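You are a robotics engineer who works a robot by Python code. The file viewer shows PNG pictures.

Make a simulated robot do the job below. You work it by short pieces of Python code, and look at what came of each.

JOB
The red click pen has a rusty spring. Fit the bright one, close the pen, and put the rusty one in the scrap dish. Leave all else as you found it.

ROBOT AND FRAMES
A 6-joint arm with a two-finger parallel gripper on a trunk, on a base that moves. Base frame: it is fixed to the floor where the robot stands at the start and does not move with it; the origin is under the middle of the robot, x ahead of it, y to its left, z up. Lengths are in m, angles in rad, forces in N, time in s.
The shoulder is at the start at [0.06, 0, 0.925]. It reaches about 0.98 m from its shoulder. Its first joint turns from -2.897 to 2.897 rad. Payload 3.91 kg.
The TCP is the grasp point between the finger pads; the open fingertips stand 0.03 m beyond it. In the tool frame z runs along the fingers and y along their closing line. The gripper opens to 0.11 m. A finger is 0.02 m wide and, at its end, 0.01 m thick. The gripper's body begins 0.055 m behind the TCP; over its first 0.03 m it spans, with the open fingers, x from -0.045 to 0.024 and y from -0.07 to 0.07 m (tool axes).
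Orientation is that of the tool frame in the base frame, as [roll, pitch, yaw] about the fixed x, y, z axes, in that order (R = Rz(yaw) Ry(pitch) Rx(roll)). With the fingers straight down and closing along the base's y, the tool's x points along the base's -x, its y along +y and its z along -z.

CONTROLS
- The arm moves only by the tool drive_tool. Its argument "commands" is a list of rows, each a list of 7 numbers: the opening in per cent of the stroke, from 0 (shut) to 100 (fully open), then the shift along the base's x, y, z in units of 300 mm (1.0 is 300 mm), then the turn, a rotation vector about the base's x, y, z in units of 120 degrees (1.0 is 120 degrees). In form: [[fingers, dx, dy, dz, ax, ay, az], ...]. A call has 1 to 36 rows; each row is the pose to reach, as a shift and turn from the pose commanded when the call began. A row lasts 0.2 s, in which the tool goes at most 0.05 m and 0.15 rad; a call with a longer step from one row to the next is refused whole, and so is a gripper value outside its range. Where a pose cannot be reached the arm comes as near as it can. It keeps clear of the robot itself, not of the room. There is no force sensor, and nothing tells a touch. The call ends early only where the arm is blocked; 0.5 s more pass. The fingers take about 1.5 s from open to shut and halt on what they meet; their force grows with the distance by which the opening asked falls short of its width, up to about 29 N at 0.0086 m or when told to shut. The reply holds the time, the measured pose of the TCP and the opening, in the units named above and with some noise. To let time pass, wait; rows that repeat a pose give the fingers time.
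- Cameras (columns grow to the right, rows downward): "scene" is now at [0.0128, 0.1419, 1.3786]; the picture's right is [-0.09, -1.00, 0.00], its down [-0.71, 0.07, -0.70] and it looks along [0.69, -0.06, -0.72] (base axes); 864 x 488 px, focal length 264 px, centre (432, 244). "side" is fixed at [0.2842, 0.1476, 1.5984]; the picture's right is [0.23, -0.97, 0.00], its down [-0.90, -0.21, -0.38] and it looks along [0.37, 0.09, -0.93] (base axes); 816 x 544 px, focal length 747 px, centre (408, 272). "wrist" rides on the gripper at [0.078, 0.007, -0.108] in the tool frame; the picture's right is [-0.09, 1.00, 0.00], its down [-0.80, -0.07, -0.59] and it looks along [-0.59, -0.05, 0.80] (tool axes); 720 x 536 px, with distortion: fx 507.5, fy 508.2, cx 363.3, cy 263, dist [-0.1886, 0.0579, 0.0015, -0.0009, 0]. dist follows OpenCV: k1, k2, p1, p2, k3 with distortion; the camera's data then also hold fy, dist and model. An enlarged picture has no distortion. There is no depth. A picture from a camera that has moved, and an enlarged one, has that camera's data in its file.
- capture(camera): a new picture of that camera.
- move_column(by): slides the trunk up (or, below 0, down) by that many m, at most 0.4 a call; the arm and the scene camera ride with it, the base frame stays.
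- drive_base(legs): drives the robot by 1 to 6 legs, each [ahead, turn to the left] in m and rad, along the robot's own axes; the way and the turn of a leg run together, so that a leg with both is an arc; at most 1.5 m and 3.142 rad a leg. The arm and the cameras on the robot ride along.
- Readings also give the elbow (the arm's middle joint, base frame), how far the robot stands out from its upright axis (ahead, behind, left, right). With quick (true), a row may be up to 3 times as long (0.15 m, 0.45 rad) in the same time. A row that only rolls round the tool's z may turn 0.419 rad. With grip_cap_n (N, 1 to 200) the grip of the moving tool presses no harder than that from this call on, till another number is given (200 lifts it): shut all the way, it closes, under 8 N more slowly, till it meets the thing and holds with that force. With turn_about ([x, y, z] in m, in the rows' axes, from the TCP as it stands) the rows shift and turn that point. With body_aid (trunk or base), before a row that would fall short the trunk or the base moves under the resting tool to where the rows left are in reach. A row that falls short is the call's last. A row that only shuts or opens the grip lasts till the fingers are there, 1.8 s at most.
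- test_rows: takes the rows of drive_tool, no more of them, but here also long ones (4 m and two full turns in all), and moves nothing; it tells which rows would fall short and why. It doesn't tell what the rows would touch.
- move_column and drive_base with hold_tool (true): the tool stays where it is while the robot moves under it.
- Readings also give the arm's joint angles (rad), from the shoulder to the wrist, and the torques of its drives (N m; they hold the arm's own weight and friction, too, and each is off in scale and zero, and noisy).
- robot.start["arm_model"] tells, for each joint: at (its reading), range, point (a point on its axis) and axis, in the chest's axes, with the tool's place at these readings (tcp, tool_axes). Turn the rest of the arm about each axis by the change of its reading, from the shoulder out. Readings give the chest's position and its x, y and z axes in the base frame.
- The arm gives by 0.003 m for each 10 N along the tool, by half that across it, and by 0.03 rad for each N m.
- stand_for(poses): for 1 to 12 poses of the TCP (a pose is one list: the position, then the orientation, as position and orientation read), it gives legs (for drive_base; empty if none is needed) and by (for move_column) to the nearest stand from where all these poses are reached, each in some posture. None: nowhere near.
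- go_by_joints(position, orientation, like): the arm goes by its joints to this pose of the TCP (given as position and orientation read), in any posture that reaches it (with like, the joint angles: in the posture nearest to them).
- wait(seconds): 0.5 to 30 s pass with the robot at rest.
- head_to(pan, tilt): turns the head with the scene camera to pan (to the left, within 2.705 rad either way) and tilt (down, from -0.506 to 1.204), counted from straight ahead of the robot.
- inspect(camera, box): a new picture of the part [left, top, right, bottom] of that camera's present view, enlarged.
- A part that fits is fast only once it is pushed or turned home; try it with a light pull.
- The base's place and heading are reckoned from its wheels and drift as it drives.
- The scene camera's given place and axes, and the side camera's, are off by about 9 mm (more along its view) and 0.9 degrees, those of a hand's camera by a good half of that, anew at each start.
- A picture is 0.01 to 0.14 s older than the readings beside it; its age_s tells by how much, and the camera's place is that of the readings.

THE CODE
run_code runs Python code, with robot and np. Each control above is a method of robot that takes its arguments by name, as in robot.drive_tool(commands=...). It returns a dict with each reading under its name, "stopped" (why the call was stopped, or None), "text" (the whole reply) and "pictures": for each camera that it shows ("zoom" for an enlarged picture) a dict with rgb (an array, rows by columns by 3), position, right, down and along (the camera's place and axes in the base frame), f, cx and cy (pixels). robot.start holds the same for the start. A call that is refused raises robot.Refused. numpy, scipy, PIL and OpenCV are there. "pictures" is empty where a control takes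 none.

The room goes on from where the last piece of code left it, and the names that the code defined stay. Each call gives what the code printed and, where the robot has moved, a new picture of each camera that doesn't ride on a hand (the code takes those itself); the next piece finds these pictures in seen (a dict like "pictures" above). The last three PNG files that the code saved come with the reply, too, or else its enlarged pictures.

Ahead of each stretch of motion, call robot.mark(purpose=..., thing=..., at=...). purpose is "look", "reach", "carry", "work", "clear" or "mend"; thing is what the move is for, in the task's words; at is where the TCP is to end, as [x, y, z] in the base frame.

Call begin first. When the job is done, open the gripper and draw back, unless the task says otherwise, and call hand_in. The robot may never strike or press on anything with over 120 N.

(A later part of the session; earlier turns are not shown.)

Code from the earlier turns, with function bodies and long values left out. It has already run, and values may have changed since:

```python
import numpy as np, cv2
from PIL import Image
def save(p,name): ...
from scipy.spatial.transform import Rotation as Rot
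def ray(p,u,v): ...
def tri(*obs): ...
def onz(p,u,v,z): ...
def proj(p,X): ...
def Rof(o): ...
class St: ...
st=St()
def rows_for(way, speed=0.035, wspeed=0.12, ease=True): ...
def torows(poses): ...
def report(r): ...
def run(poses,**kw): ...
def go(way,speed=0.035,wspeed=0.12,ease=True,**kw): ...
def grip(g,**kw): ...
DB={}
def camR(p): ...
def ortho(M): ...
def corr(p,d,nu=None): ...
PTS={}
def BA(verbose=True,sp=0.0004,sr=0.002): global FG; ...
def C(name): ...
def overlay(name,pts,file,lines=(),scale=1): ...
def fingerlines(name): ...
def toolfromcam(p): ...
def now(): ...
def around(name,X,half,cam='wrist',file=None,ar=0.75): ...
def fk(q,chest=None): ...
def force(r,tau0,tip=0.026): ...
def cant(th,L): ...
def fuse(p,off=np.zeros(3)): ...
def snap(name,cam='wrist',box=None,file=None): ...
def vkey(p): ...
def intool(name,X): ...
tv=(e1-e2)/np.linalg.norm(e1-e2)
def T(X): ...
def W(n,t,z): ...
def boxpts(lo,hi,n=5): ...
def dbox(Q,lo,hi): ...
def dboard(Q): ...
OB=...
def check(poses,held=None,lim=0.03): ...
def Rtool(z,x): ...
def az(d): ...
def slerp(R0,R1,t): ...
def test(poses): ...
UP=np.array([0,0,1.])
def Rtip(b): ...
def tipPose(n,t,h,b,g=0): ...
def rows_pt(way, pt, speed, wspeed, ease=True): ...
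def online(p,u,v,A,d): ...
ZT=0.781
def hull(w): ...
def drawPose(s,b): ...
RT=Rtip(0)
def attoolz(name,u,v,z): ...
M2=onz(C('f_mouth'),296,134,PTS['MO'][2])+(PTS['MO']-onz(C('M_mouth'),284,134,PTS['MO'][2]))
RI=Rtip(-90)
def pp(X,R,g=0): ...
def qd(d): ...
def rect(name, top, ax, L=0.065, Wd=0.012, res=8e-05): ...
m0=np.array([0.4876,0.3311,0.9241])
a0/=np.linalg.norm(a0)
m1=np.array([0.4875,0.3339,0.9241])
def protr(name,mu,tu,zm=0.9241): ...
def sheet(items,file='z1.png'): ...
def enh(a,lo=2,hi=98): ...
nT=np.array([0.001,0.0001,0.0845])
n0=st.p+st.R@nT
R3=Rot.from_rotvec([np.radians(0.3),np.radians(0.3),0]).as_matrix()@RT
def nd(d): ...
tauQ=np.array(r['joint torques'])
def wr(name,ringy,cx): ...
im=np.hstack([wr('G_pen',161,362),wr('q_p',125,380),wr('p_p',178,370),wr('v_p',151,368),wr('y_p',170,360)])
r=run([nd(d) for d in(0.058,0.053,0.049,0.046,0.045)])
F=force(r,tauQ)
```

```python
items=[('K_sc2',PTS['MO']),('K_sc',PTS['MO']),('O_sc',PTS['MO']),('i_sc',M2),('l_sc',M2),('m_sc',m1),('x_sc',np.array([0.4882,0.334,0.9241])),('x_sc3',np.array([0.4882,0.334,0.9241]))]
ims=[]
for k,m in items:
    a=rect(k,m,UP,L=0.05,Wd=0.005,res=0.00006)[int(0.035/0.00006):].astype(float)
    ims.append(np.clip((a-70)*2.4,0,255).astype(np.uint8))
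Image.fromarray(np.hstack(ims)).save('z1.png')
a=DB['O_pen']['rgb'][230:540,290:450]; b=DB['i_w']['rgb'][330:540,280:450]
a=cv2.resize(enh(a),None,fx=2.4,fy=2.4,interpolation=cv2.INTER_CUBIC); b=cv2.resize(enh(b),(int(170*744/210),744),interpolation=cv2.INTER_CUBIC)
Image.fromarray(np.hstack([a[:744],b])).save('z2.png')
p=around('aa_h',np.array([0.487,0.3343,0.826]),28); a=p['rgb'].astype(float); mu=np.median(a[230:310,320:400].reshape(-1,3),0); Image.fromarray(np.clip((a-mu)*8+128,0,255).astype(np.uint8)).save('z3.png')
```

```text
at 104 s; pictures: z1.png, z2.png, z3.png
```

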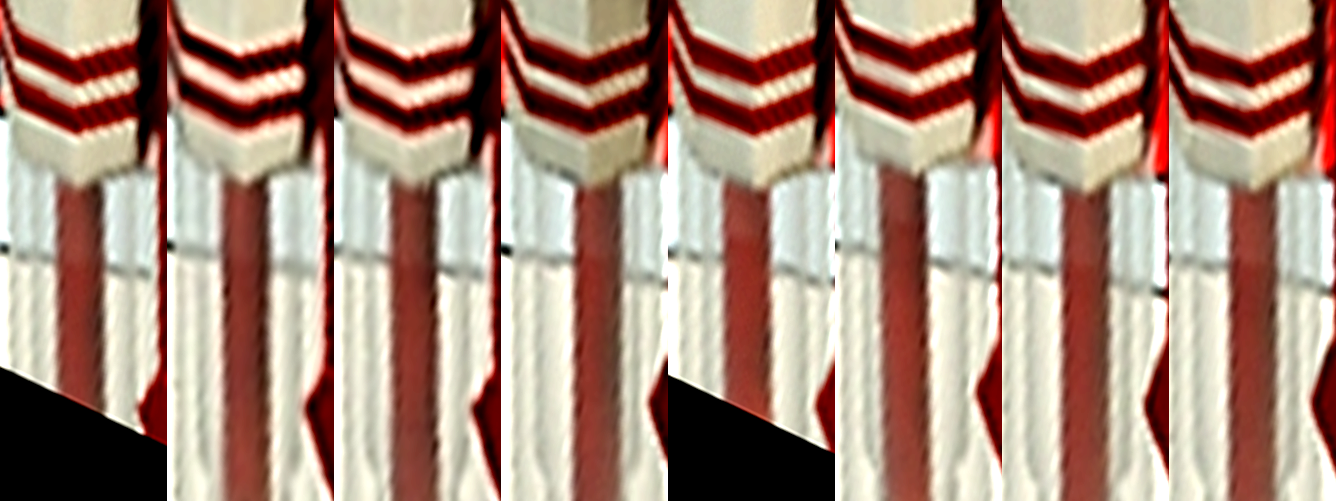

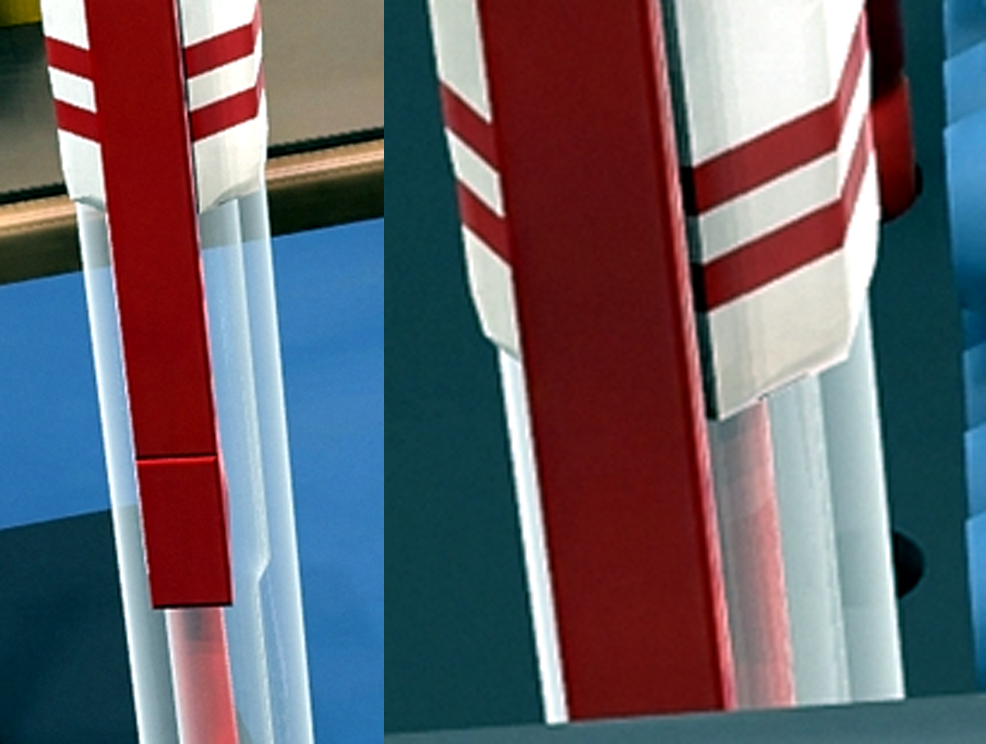

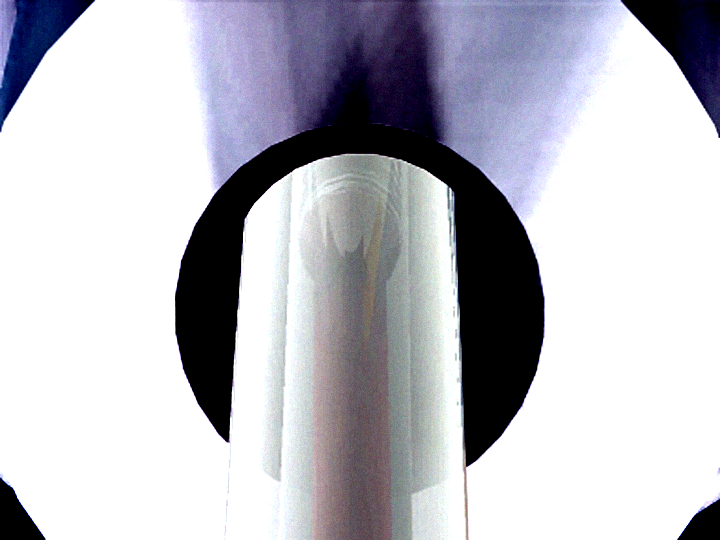

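```python
robot.mark(purpose='mend',thing='plunger: lift it clear to press it home again',at=list(nd(0.001)[0]))
r=run([nd(d) for d in(0.039,0.028,0.016,0.006,0.001)])
snap('ab_p2',box=[300,80,420,170],file='z1.png')
around('ab_sc',M2+[0,0,0.005],30,cam='scene',file='z2.png')
snap('ab_p',box=[300,120,420,210],file='z3.png')
```

```text
t 105.6 pos [0.4906, 0.3341, 1.0119] err mm [ 1.8  1.9 -0.2] rot err [-0.0008 -0.0018 -0.0048] w 0.0046 stopped None
   q [-0.658, 0.363, 0.0, 1.494, 0.007, 1.285, 2.042] tau [0.87, -17.39, 0.1, -8.59, 0.12, 0.04, 0.04] chest [0.0004, 0.0007, 0.9236]
at 106 s; pictures: scene, side, z1.png, z2.png, z3.png
```

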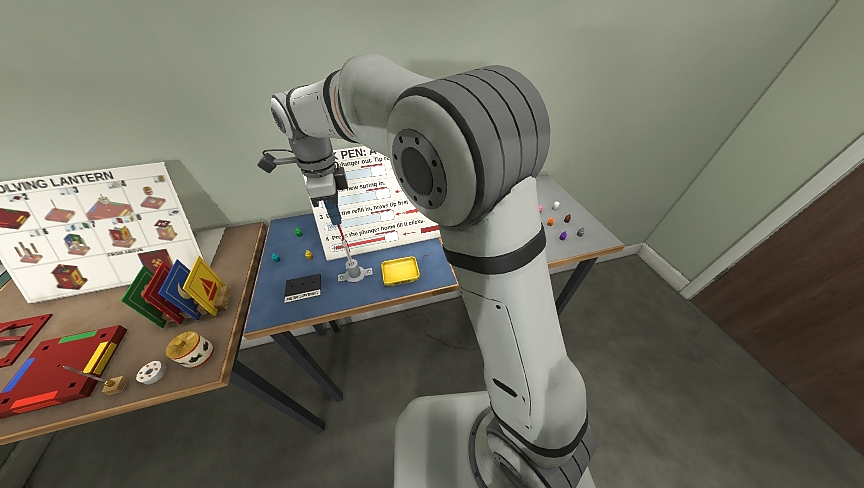

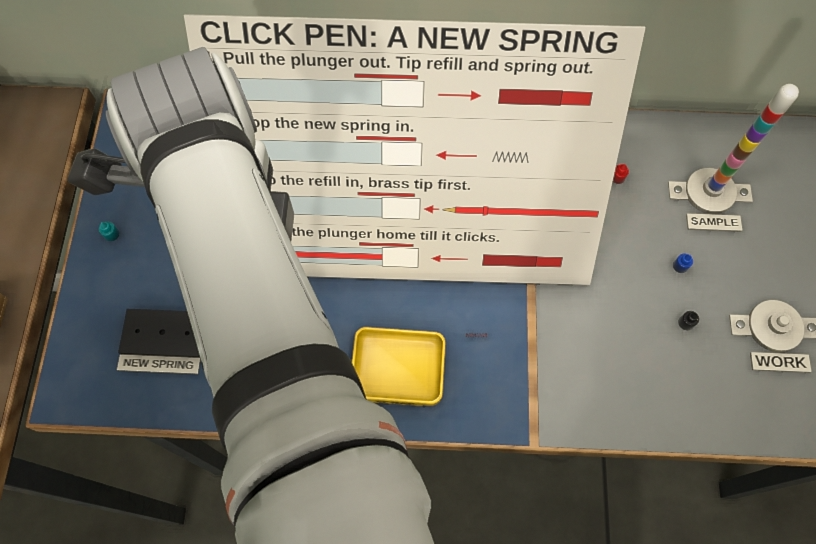

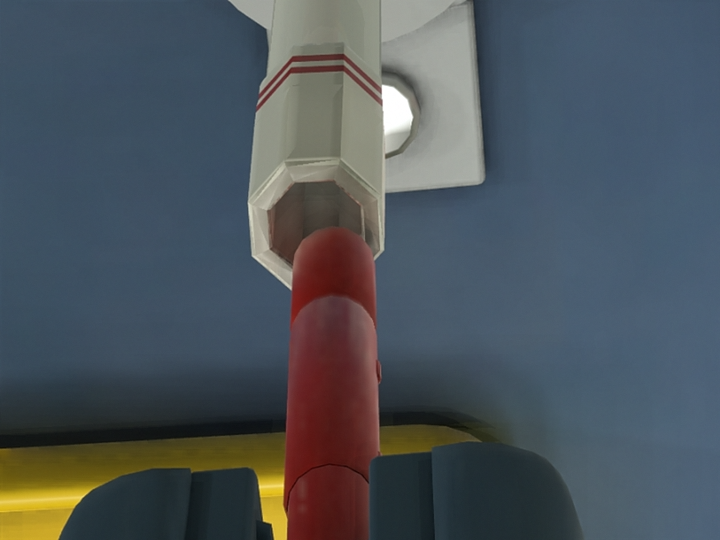

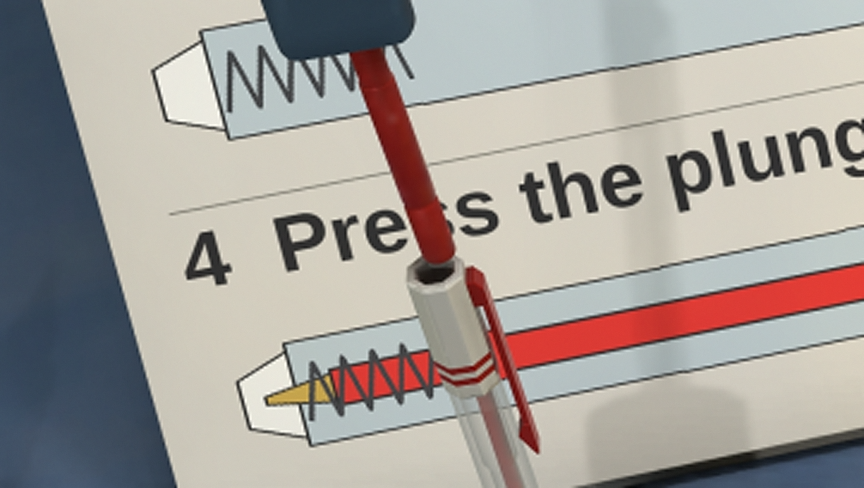

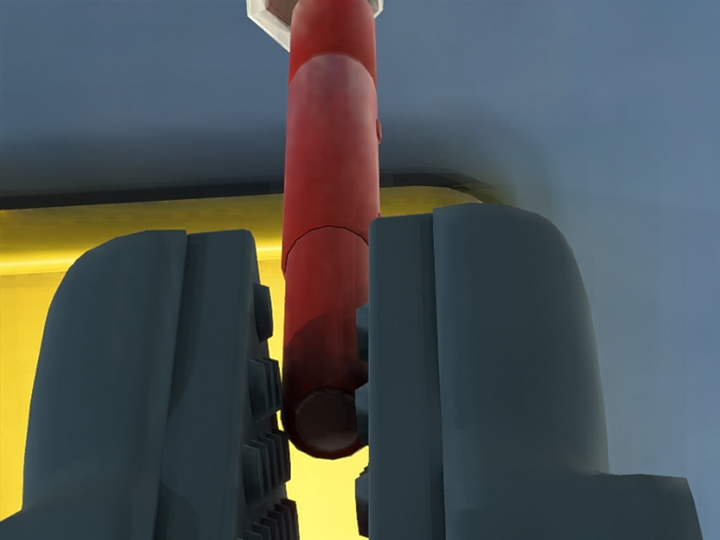

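```python
def gam(a,g=0.65): return np.clip((a/255.)**g*255,0,255).astype(np.uint8)
def crop(k,x,y,h,s): return cv2.resize(gam(DB[k]['rgb'][max(0,y-h):y+h,x-h:x+h]),(s,s),interpolation=cv2.INTER_CUBIC)
top=np.hstack([crop('ab_p2',317,225,85,380),crop('a_s',349,228,90,380),crop('K_pl',340,89,65,380),crop('l_p',350,248,78,380)])
bot=np.hstack([crop('j_mouth',296,134,55,380),crop('M_mouth',284,134,55,380),crop('i_w',335,150,72,380),crop('c_s',351,385,60,380)])
Image.fromarray(np.vstack([top,bot])).save('z1.png')
def crop2(k,x0,y0,x1,y1,H=800): a=DB[k]['rgb'][y0:y1,x0:x1]; return cv2.resize(gam(a,0.8),(int(a.shape[1]*H/a.shape[0]),H),interpolation=cv2.INTER_CUBIC)
Image.fromarray(np.hstack([crop2('j_p',285,30,395,375),crop2('ab_p',265,0,405,470),crop2('N_sc',360,135,490,320),crop2('i_w',360,95,450,400),crop2('O_pen',220,305,300,540)])).save('z2.png')
```

```text
at 106 s; pictures: z1.png, z2.png
```

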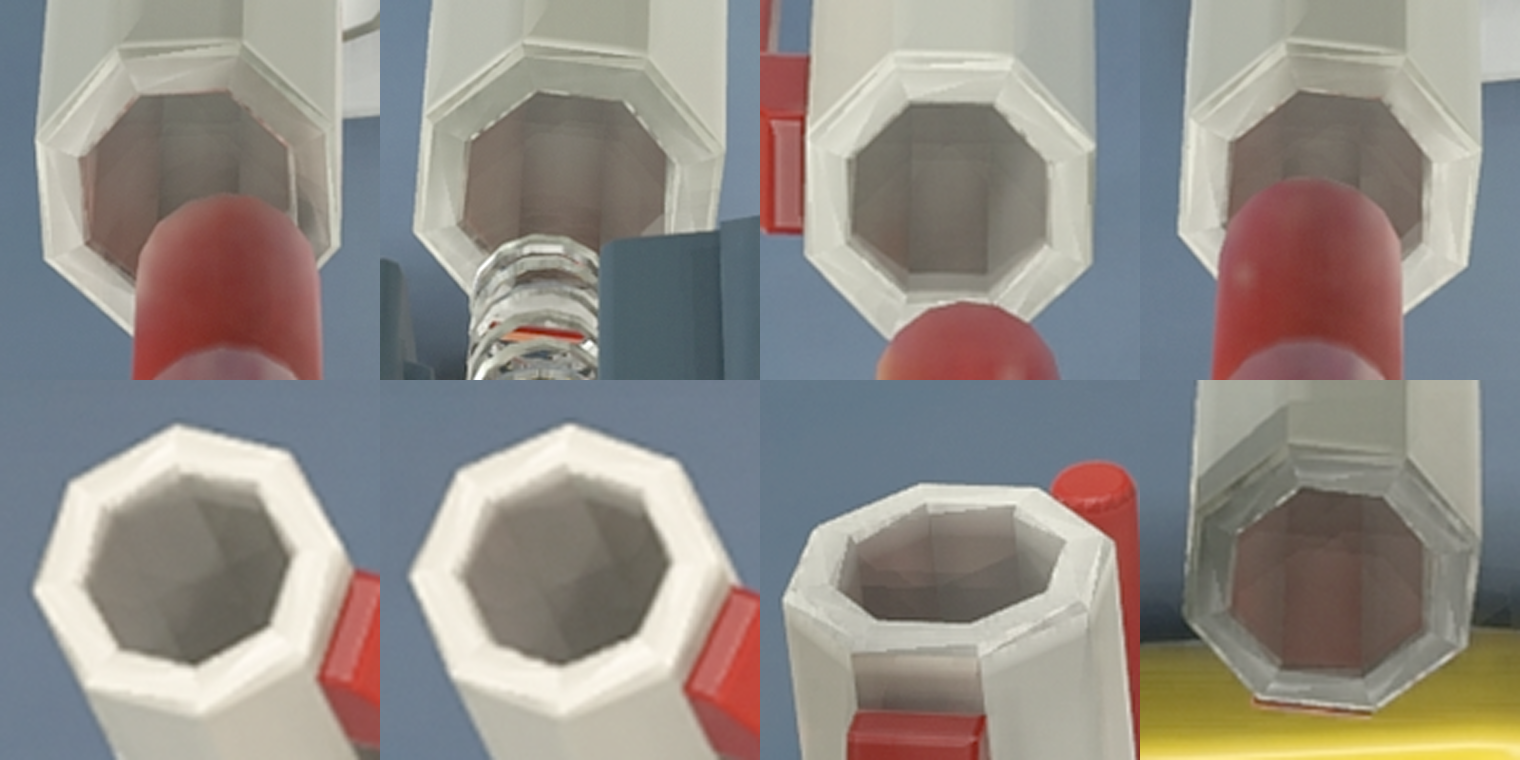

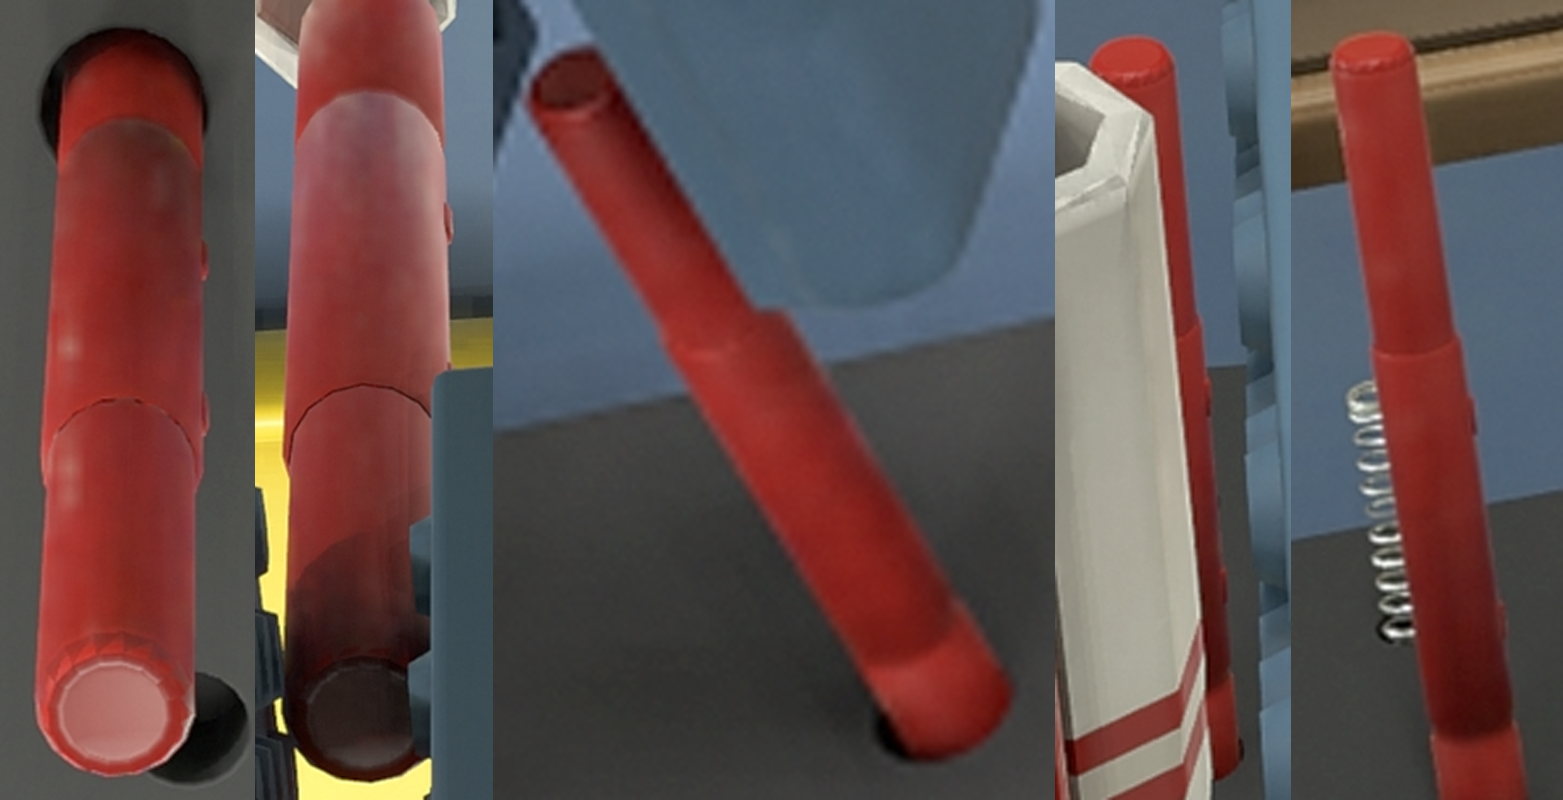

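```python
Xm,e=tri((C('ab_p2'),317.5,225.5),(C('ab_sc'),436,273)); Xs,e2=tri((C('ab_p2'),334,259),(C('ab_sc'),437,253))
print('mouth',Xm,e,intool('ab_p2',Xm)); print('nose',Xs,e2,intool('ab_p2',Xs)); print('d',Xm-Xs)
nT=attoolz('ab_p2',334,259,0.0838); mT=attoolz('ab_p2',317.5,225.5,intool('ab_p2',Xm)[2]); print(nT,mT,attoolz('ab_p',327,421,0.0255))
dd=Xm-Xs; dd[2]=0
n0=st.p+st.R@nT; R4=RT
def nd2(d): return (n0+dd-[0,0,d]-R4@nT,R4,0)
robot.mark(purpose='mend',thing='plunger: set it back in the barrel',at=list(nd2(0.049)[0]))
tauQ=np.array(r['joint torques'])
r=run([nd2(d) for d in(0.0,0.003,0.008,0.018,0.030,0.040,0.046,0.049)]); print(force(r,tauQ))
snap('ac_p0',box=[285,110,425,215])
r=grip(10)
r=go([(st.p+[0,0,0.007],RT,10)],speed=0.01)
snap('ac_p',box=[285,95,425,200],file='z1.png')
around('ac_sc',M2-[0,0,0.02],42,cam='scene')
sheet([('z6',m0,a0),('ac_sc',m1,UP),('q_sc',m1,UP)],'z3.png')
```

```text
mouth [0.488  0.3341 0.9223] [0.0, 0.0] [ 0.0001 -0.0016  0.0896]
nose [0.4893 0.3332 0.9259] [0.0001, 0.0001] [-0.0011 -0.0005  0.086 ]
d [-0.0013  0.0009 -0.0036]
[-0.0003 -0.0004  0.0838] [ 0.0001 -0.0016  0.0896] [ 0.0005 -0.0001  0.0255]
t 108.1 pos [0.4856, 0.3336, 0.9625] err mm [-1.4  0.1 -0.6] rot err [ 0.0054 -0.0016 -0.0038] w 0.0046 stopped None
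   q [-0.663, 0.386, 0.0, 1.595, 0.002, 1.155, 2.049] tau [1.26, -18.55, 0.19, -8.3, 0.03, 0.13, 0.03] chest [0.0004, 0.0007, 0.9236]
[-0.1078 -0.665   0.7295]
t 108.7 pos [0.4856, 0.3335, 0.9625] err mm [-1.4 -0.  -0.6] rot err [ 0.0054 -0.0016 -0.0038] w 0.0108 stopped None
   q [-0.663, 0.386, 0.0, 1.595, 0.002, 1.155, 2.049] tau [0.96, -18.28, 0.2, -8.32, 0.06, 0.06, 0.03] chest [0.0004, 0.0006, 0.9237]
t 109.6 pos [0.4856, 0.3329, 0.9699] err mm [-1.4 -0.6 -0.2] rot err [ 0.0054 -0.0016 -0.0038] w 0.0108 stopped None
   q [-0.665, 0.38, 0.0, 1.583, 0.002, 1.175, 2.051] tau [1.24, -17.92, -0.03, -8.29, 0.13, -0.04, 0.0] chest [0.0004, 0.0006, 0.9236]
at 110 s; pictures: scene, side, z1.png, z3.png
```

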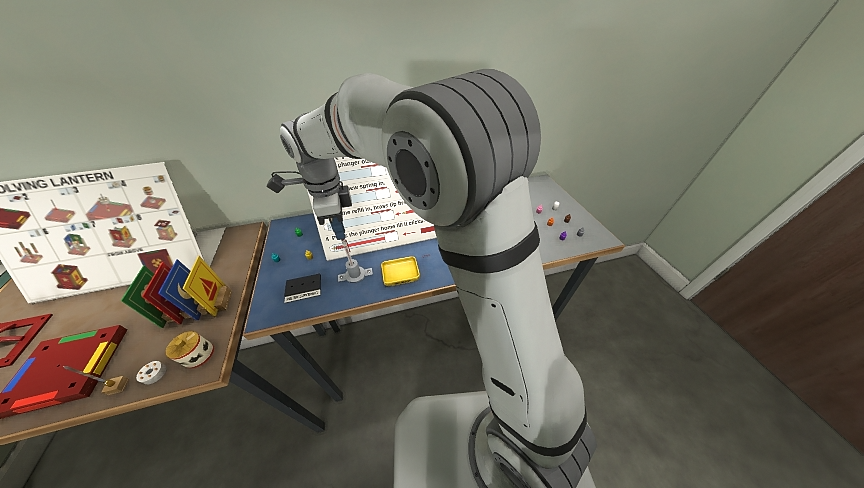

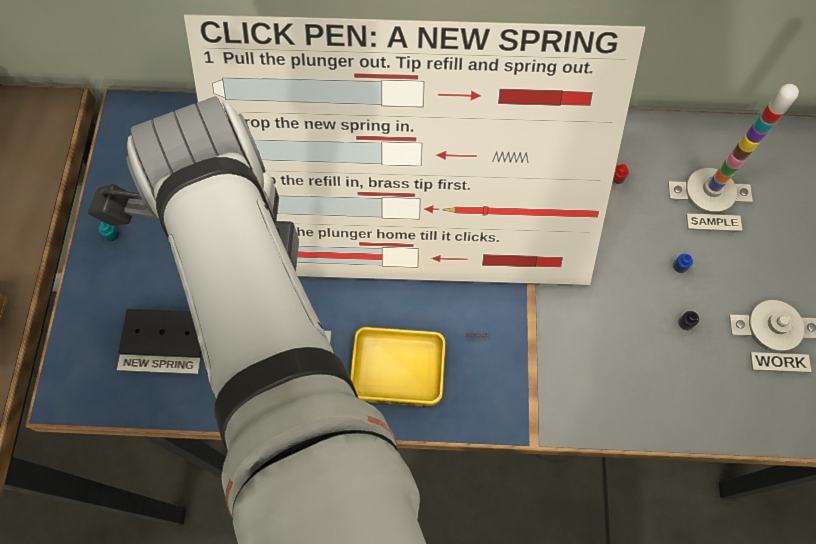

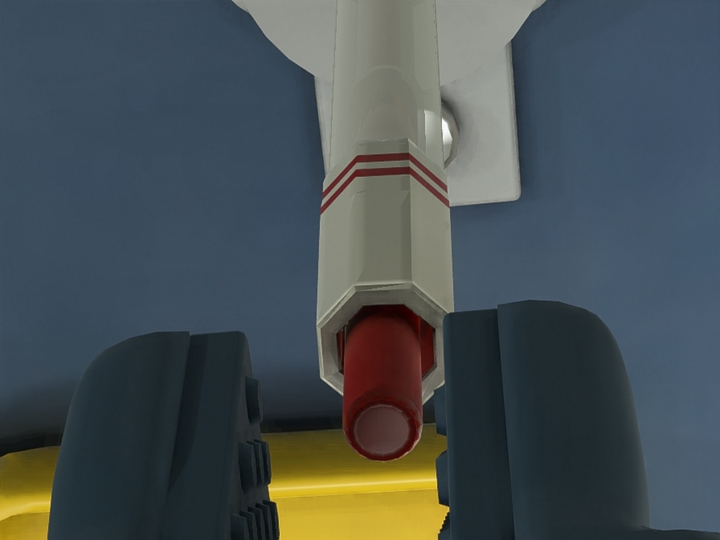

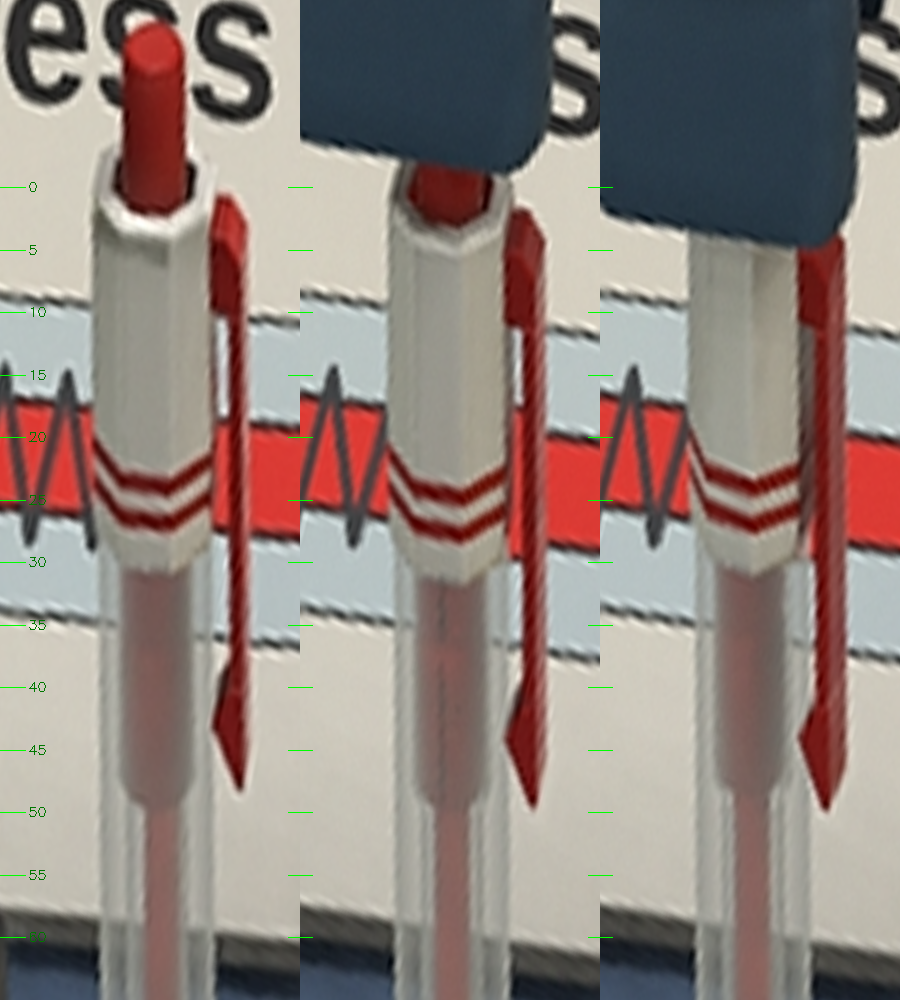

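```python
Mx,s_,e=protr('ac_p',(385,349),(383,430)); print(Mx,s_,e); top=intool('ac_p',Mx+[0,0,s_]); print(top)
def hsnap(nm,file=None):
    p=around(nm,np.array([0.487,0.3343,0.826]),28); a=p['rgb'].astype(float); mu=np.median(a[230:310,320:400].reshape(-1,3),0); p['enh']=np.clip((a-mu)*8+128,0,255).astype(np.uint8); return p
hsnap('ac_h')
pA=st.p+RT@np.array([top[0],top[1],0]); gap=top[2]-0.0297; print('gap',gap)
robot.mark(purpose='work',thing='plunger: press it home with the shut fingertips',at=list(pA-[0,0,gap+0.008]))
r=run([(pA,RT,0)])
if r['width']>0.001: r=grip(0)
tauQ=np.array(r['joint torques'])
r=run([(pA-[0,0,d],RT,0) for d in(gap*0.6,gap+0.001,gap+0.004,gap+0.0065,gap+0.008)]); print(force(r,tauQ))
snap('ad_p',box=[285,110,425,215],file='z1.png')
around('ad_sc',M2-[0,0,0.02],42,cam='scene'); hsnap('ad_h')
Image.fromarray(np.hstack([DB['ac_h']['enh'][60:500,150:570],DB['ad_h']['enh'][60:500,150:570]])).save('z2.png')
sheet([('z6',m0,a0),('ad_sc',m1,UP),('ac_sc',m1,UP)],'z3.png')
```

```text
[0.4882 0.3338 0.9241] 0.011956419780190835 0.00013205231419268865
[-0.0001  0.0016  0.0343]
gap 0.004557042893340604
t 110.2 pos [0.4883, 0.3345, 0.9713] err mm [-0.3  0.8  1.2] rot err [ 0.0054 -0.0016 -0.0038] w 0.0001 stopped None
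   q [-0.661, 0.384, 0.0, 1.578, 0.002, 1.176, 2.049] tau [0.57, -17.98, 0.0, -7.92, 0.07, -0.06, 0.08] chest [0.0004, 0.0007, 0.9236]
t 111.3 pos [0.4875, 0.3335, 0.9618] err mm [-1.1 -0.2  4.3] rot err [ 0.0058 -0.0036 -0.0038] w 0.0001 stopped None
   q [-0.661, 0.393, 0.0, 1.592, 0.002, 1.152, 2.049] tau [1.07, -14.67, 0.2, -5.28, 0.14, -0.06, 0.06] chest [0.0001, 0.0004, 0.9238]
[-0.146   0.1536 -6.8412]
at 111 s; pictures: scene, side, z1.png, z2.png, z3.png
```

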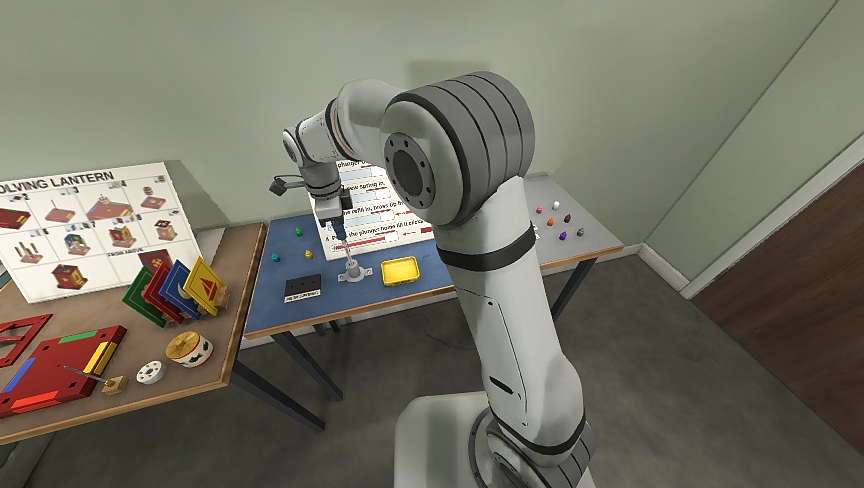

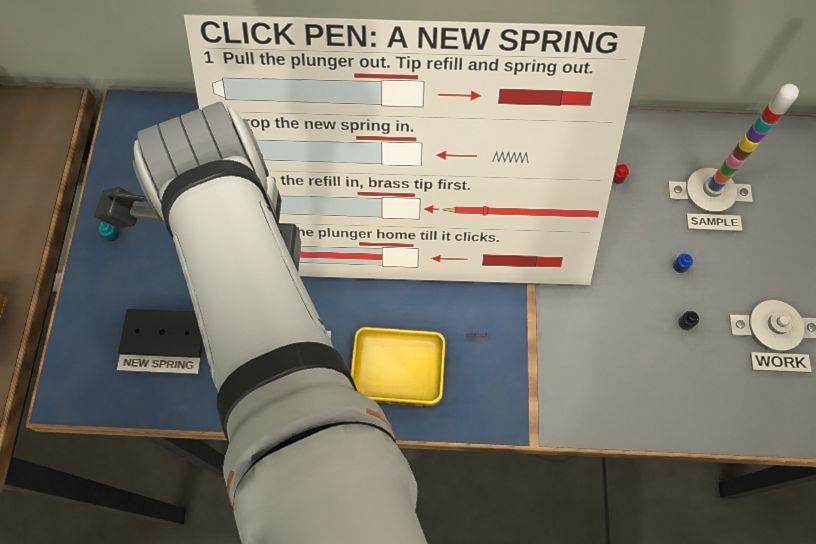

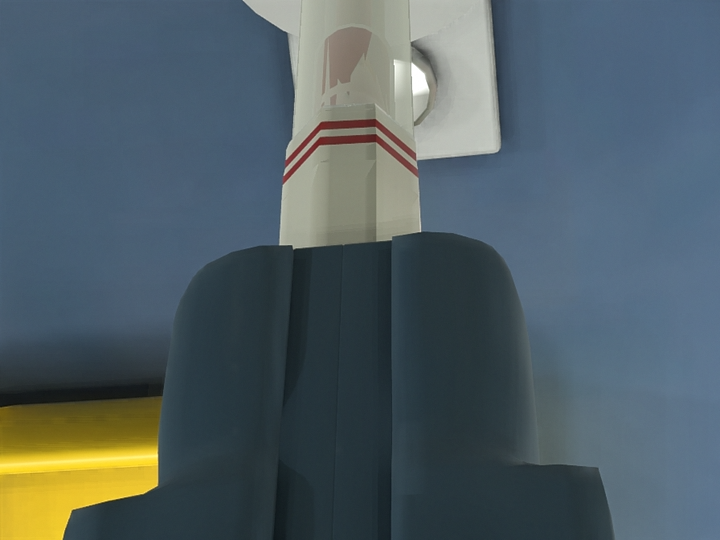

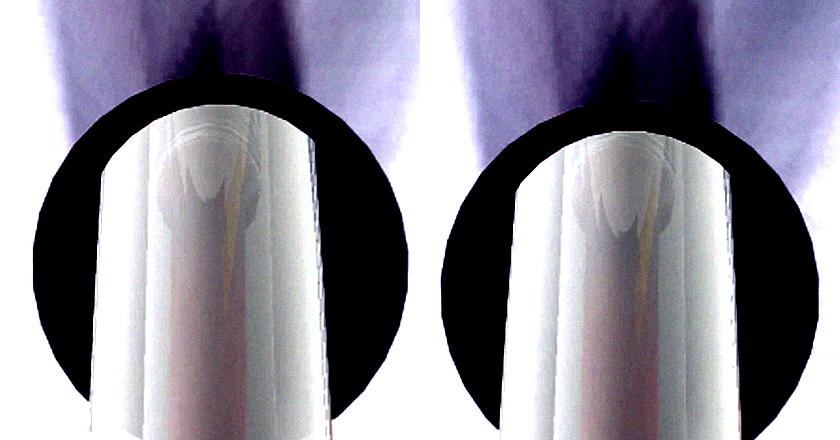

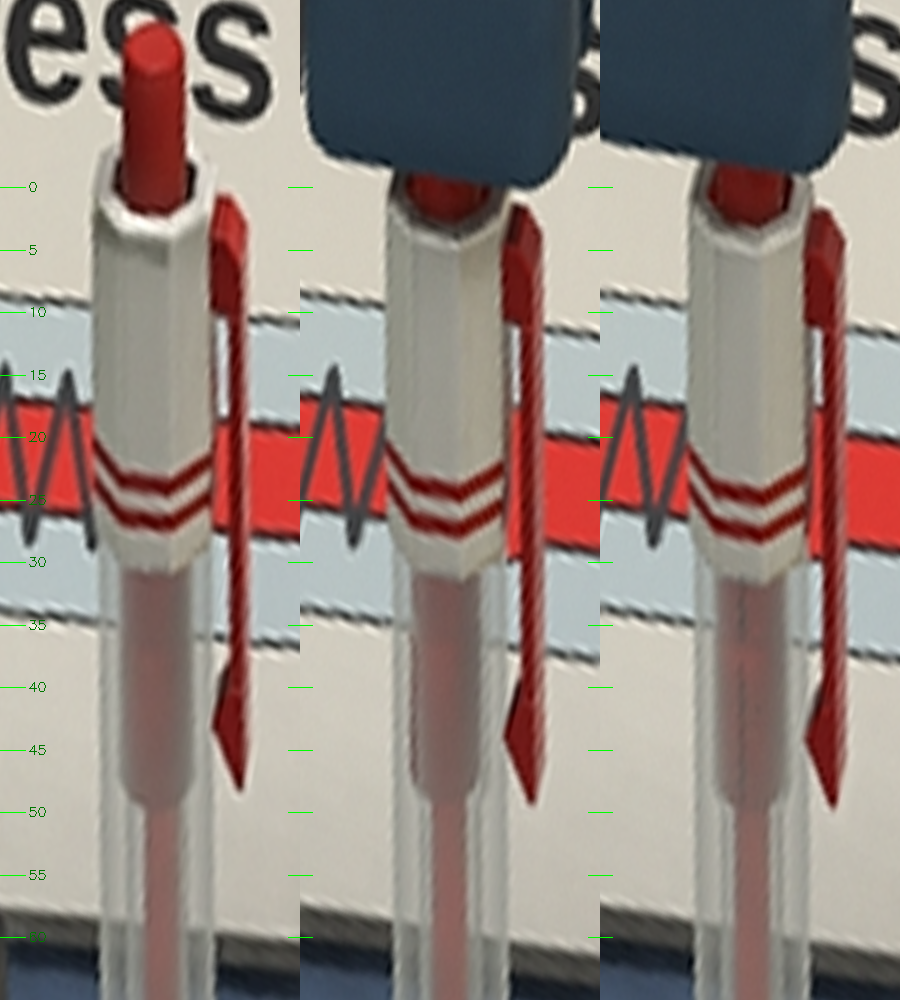

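```python
r=run([(pA-[0,0,gap+d],RT,0) for d in(0.0105,0.013,0.0155,0.018)]); print(force(r,tauQ))
snap('ae_p',box=[285,110,425,215],file='z1.png')
around('ae_sc',M2-[0,0,0.02],42,cam='scene'); hsnap('ae_h')
Image.fromarray(np.hstack([DB[k]['enh'][60:500,150:570] for k in('ac_h','ad_h','ae_h')])).save('z2.png')
sheet([('z6',m0,a0),('ae_sc',m1,UP),('ad_sc',m1,UP)],'z3.png')
```

```text
t 112.3 pos [0.4885, 0.3357, 0.9611] err mm [-0.1  2.  13.6] rot err [ 0.0067 -0.0085 -0.0048] w 0.0001 stopped None
   q [-0.663, 0.394, 0.0, 1.59, 0.002, 1.147, 2.049] tau [1.0, -3.9, 0.09, 1.63, -0.01, -0.03, -0.05] chest [-0.0018, -0.0009, 0.9266]
[  0.3218  -0.2319 -26.4333]
at 112 s; pictures: scene, side, z1.png, z2.png, z3.png
```

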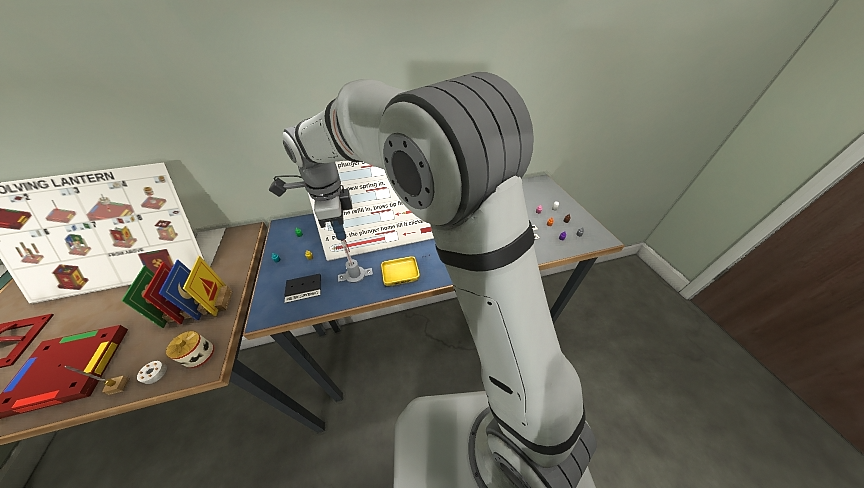

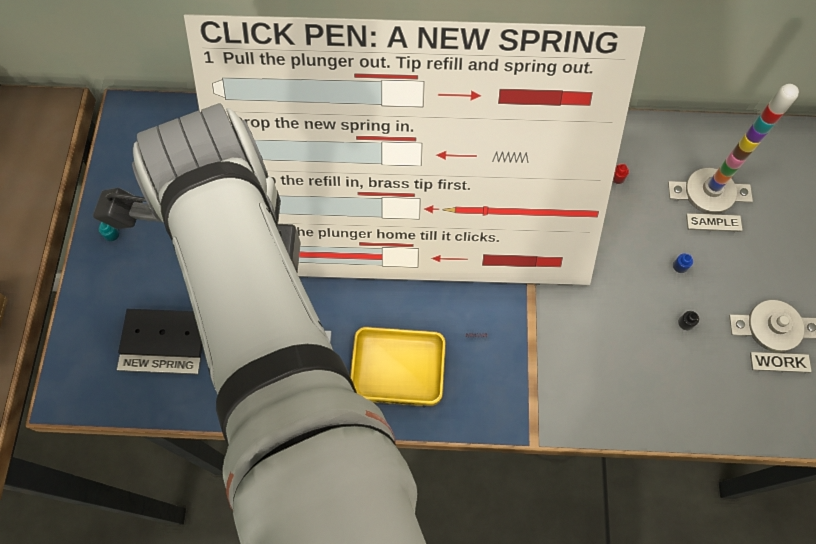

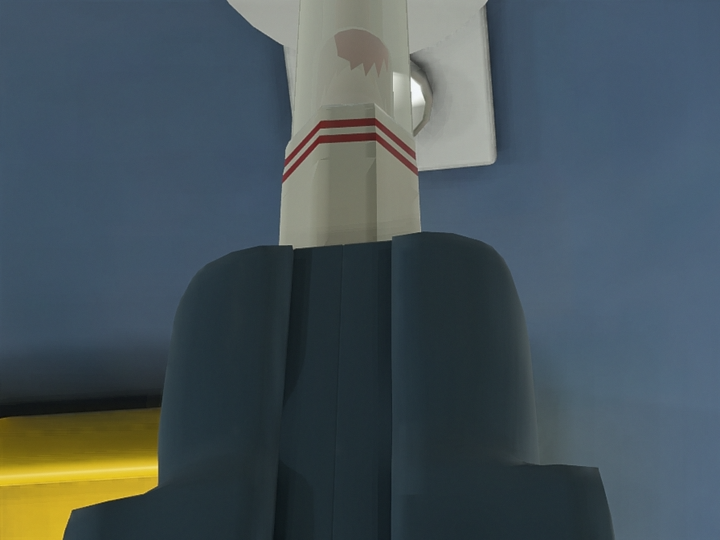

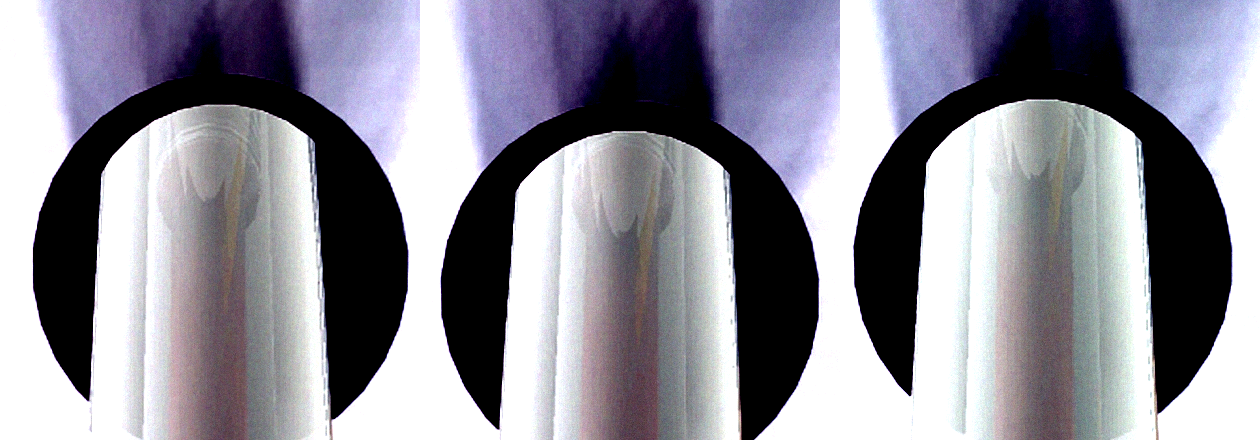

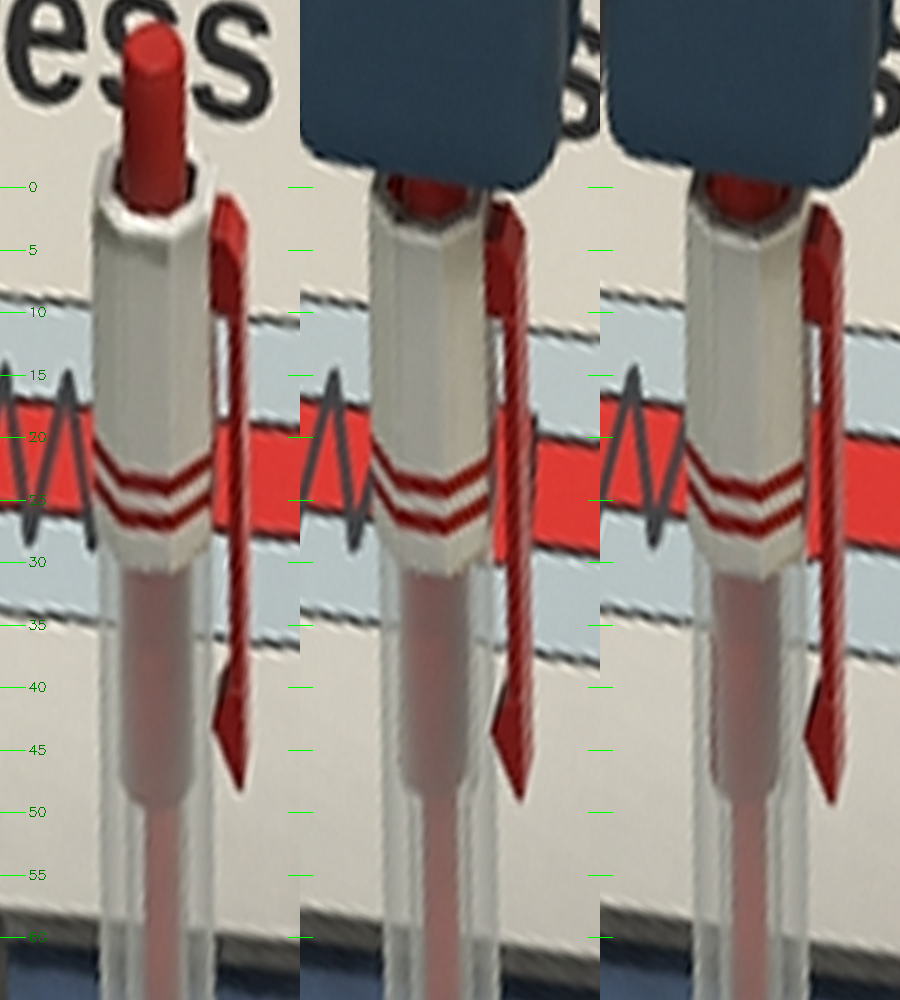

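```python
def planeline(p,a,b):
    o,d1=ray(p,*a); _,d2=ray(p,*b); n=np.cross(d1,d2); return n/np.linalg.norm(n),o
n1,o1=planeline(C('z7'),(250,85.5),(580,108.5))
for uv in((630,249.5),(765,227)):
    o,d=ray(C('A_sc'),*uv); X=o+d*((o1-o)@n1)/(d@n1); print('dish back rim',T(X))
robot.mark(purpose='clear',thing='plunger',at=list(pA+[0,0,0.012]))
r=run([(pA+[0,0,d],RT,g) for d,g in((-0.014,0),(-0.006,0),(0.003,6),(0.012,18))])
snap('af_p',box=[285,85,425,190],file='z1.png')
around('af_sc',M2-[0,0,0.02],42,cam='scene')
sheet([('z6',m0,a0),('af_sc',m1,UP)],'z3.png')
```

```text
dish back rim [ 0.12   -0.0936  0.7992]
dish back rim [ 0.119  -0.167   0.7958]
t 113.7 pos [0.4881, 0.3336, 0.9825] err mm [-0.5 -0.1  0.4] rot err [-0.0021  0.0002 -0.0038] w 0.0202 stopped None
   q [-0.663, 0.38, 0.0, 1.548, -0.002, 1.213, 2.051] tau [0.8, -17.59, 0.09, -8.99, 0.08, 0.06, 0.02] chest [0.001, 0.001, 0.9244]
at 114 s; pictures: scene, side, z1.png, z3.png
```

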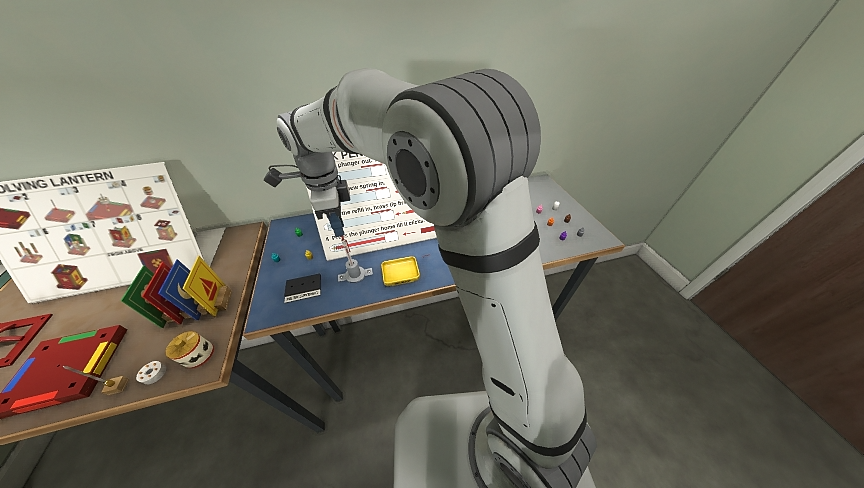

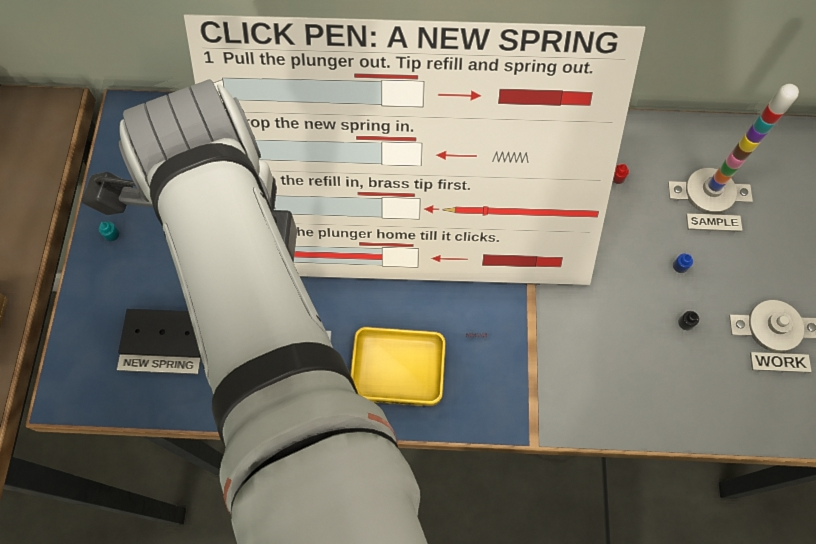

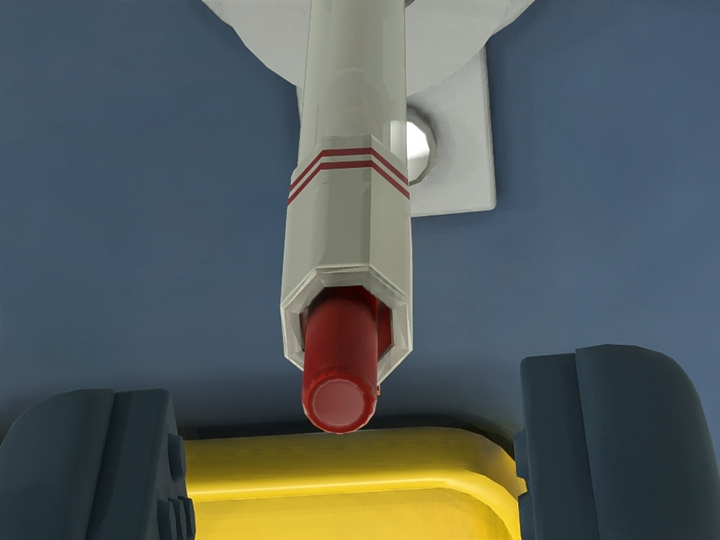

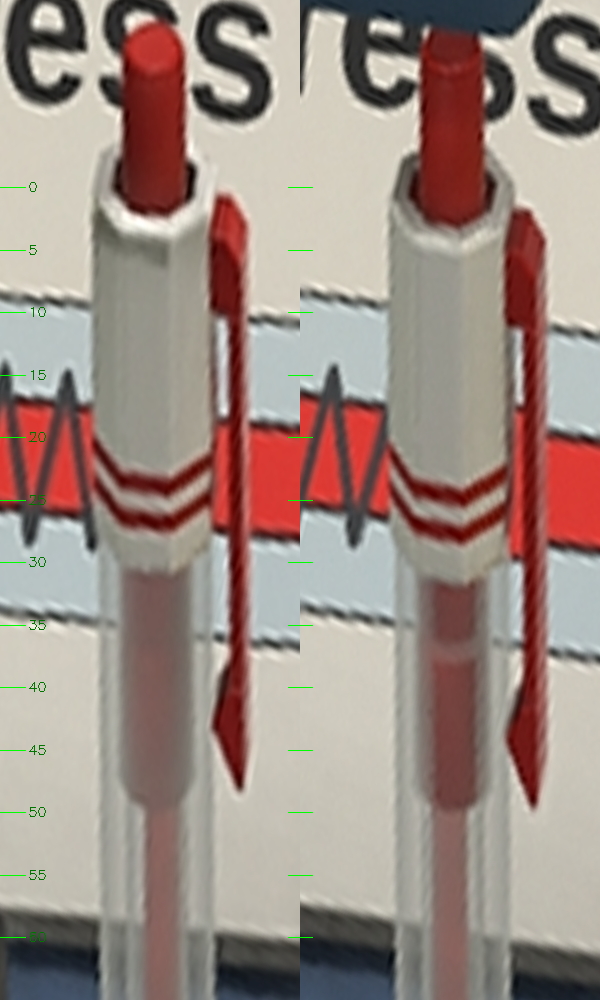

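```python
Ma=onz(C('af_p'),347,327,0.9241); print(Ma, protr('af_p',(347,327),(339,403)))
gB2=PTS['HT']+(Ma-PTS['HT'])*(0.889-0.832)/(0.9241-0.832); gB2[2]=0.889
OB['pen']=lambda Q:dbox(Q,(0.100,-0.011,0.83),(0.112,0.006,0.937))
OB['dish']=lambda Q:dbox(Q,(0.035,-0.178,ZT),(0.122,-0.074,0.80))
OB.pop('plunger',None)
tipF=np.array([0,0,0.03])
def fp(X,R,g): return (np.array(X)-R@tipF,R,g)
way=[fp(W(0.106,-0.022,0.948),Rtip(-25),20),fp(W(0.106,-0.034,0.915),Rtip(-62),22),fp(gB2-tv*0.022,RI,22)]
P=rows_pt(way,tipF,0.03,0.135); print(len(P)); check(P)
robot.mark(purpose='mend',thing='barrel: take the pen in the hand to press the plunger home with the tip free',at=list(gB2-tv*0.0225))
r=run(P)
snap('ag_p',box=[270,20,440,300],file='z1.png')
snap('ag_side','side',[240,275,360,360],file='z2.png')
```

```text
[0.4872 0.3336 0.9241] (array([0.4872, 0.3336, 0.9241]), np.float64(0.012473991789289778), np.float64(0.00038079657101465))
14
close: {('finger', 'pen'): (0.0106, 5), ('box2', 'dish'): (-0.006, 13), ('box2', 'table'): (0.013, 13)}
t 117.1 pos [0.4976, 0.2819, 0.8884] err mm [ 0.7 -0.8 -0.6] rot err [-0.0042 -0.0065 -0.0044] w 0.024 stopped None
   q [-0.168, 0.7, 0.0, 1.995, 1.557, 1.573, 0.443] tau [0.46, -19.5, 0.18, -4.58, 0.52, 0.95, 0.02] chest [0.0011, 0.0011, 0.9244]
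at 117 s; pictures: scene, side, z1.png, z2.png
```

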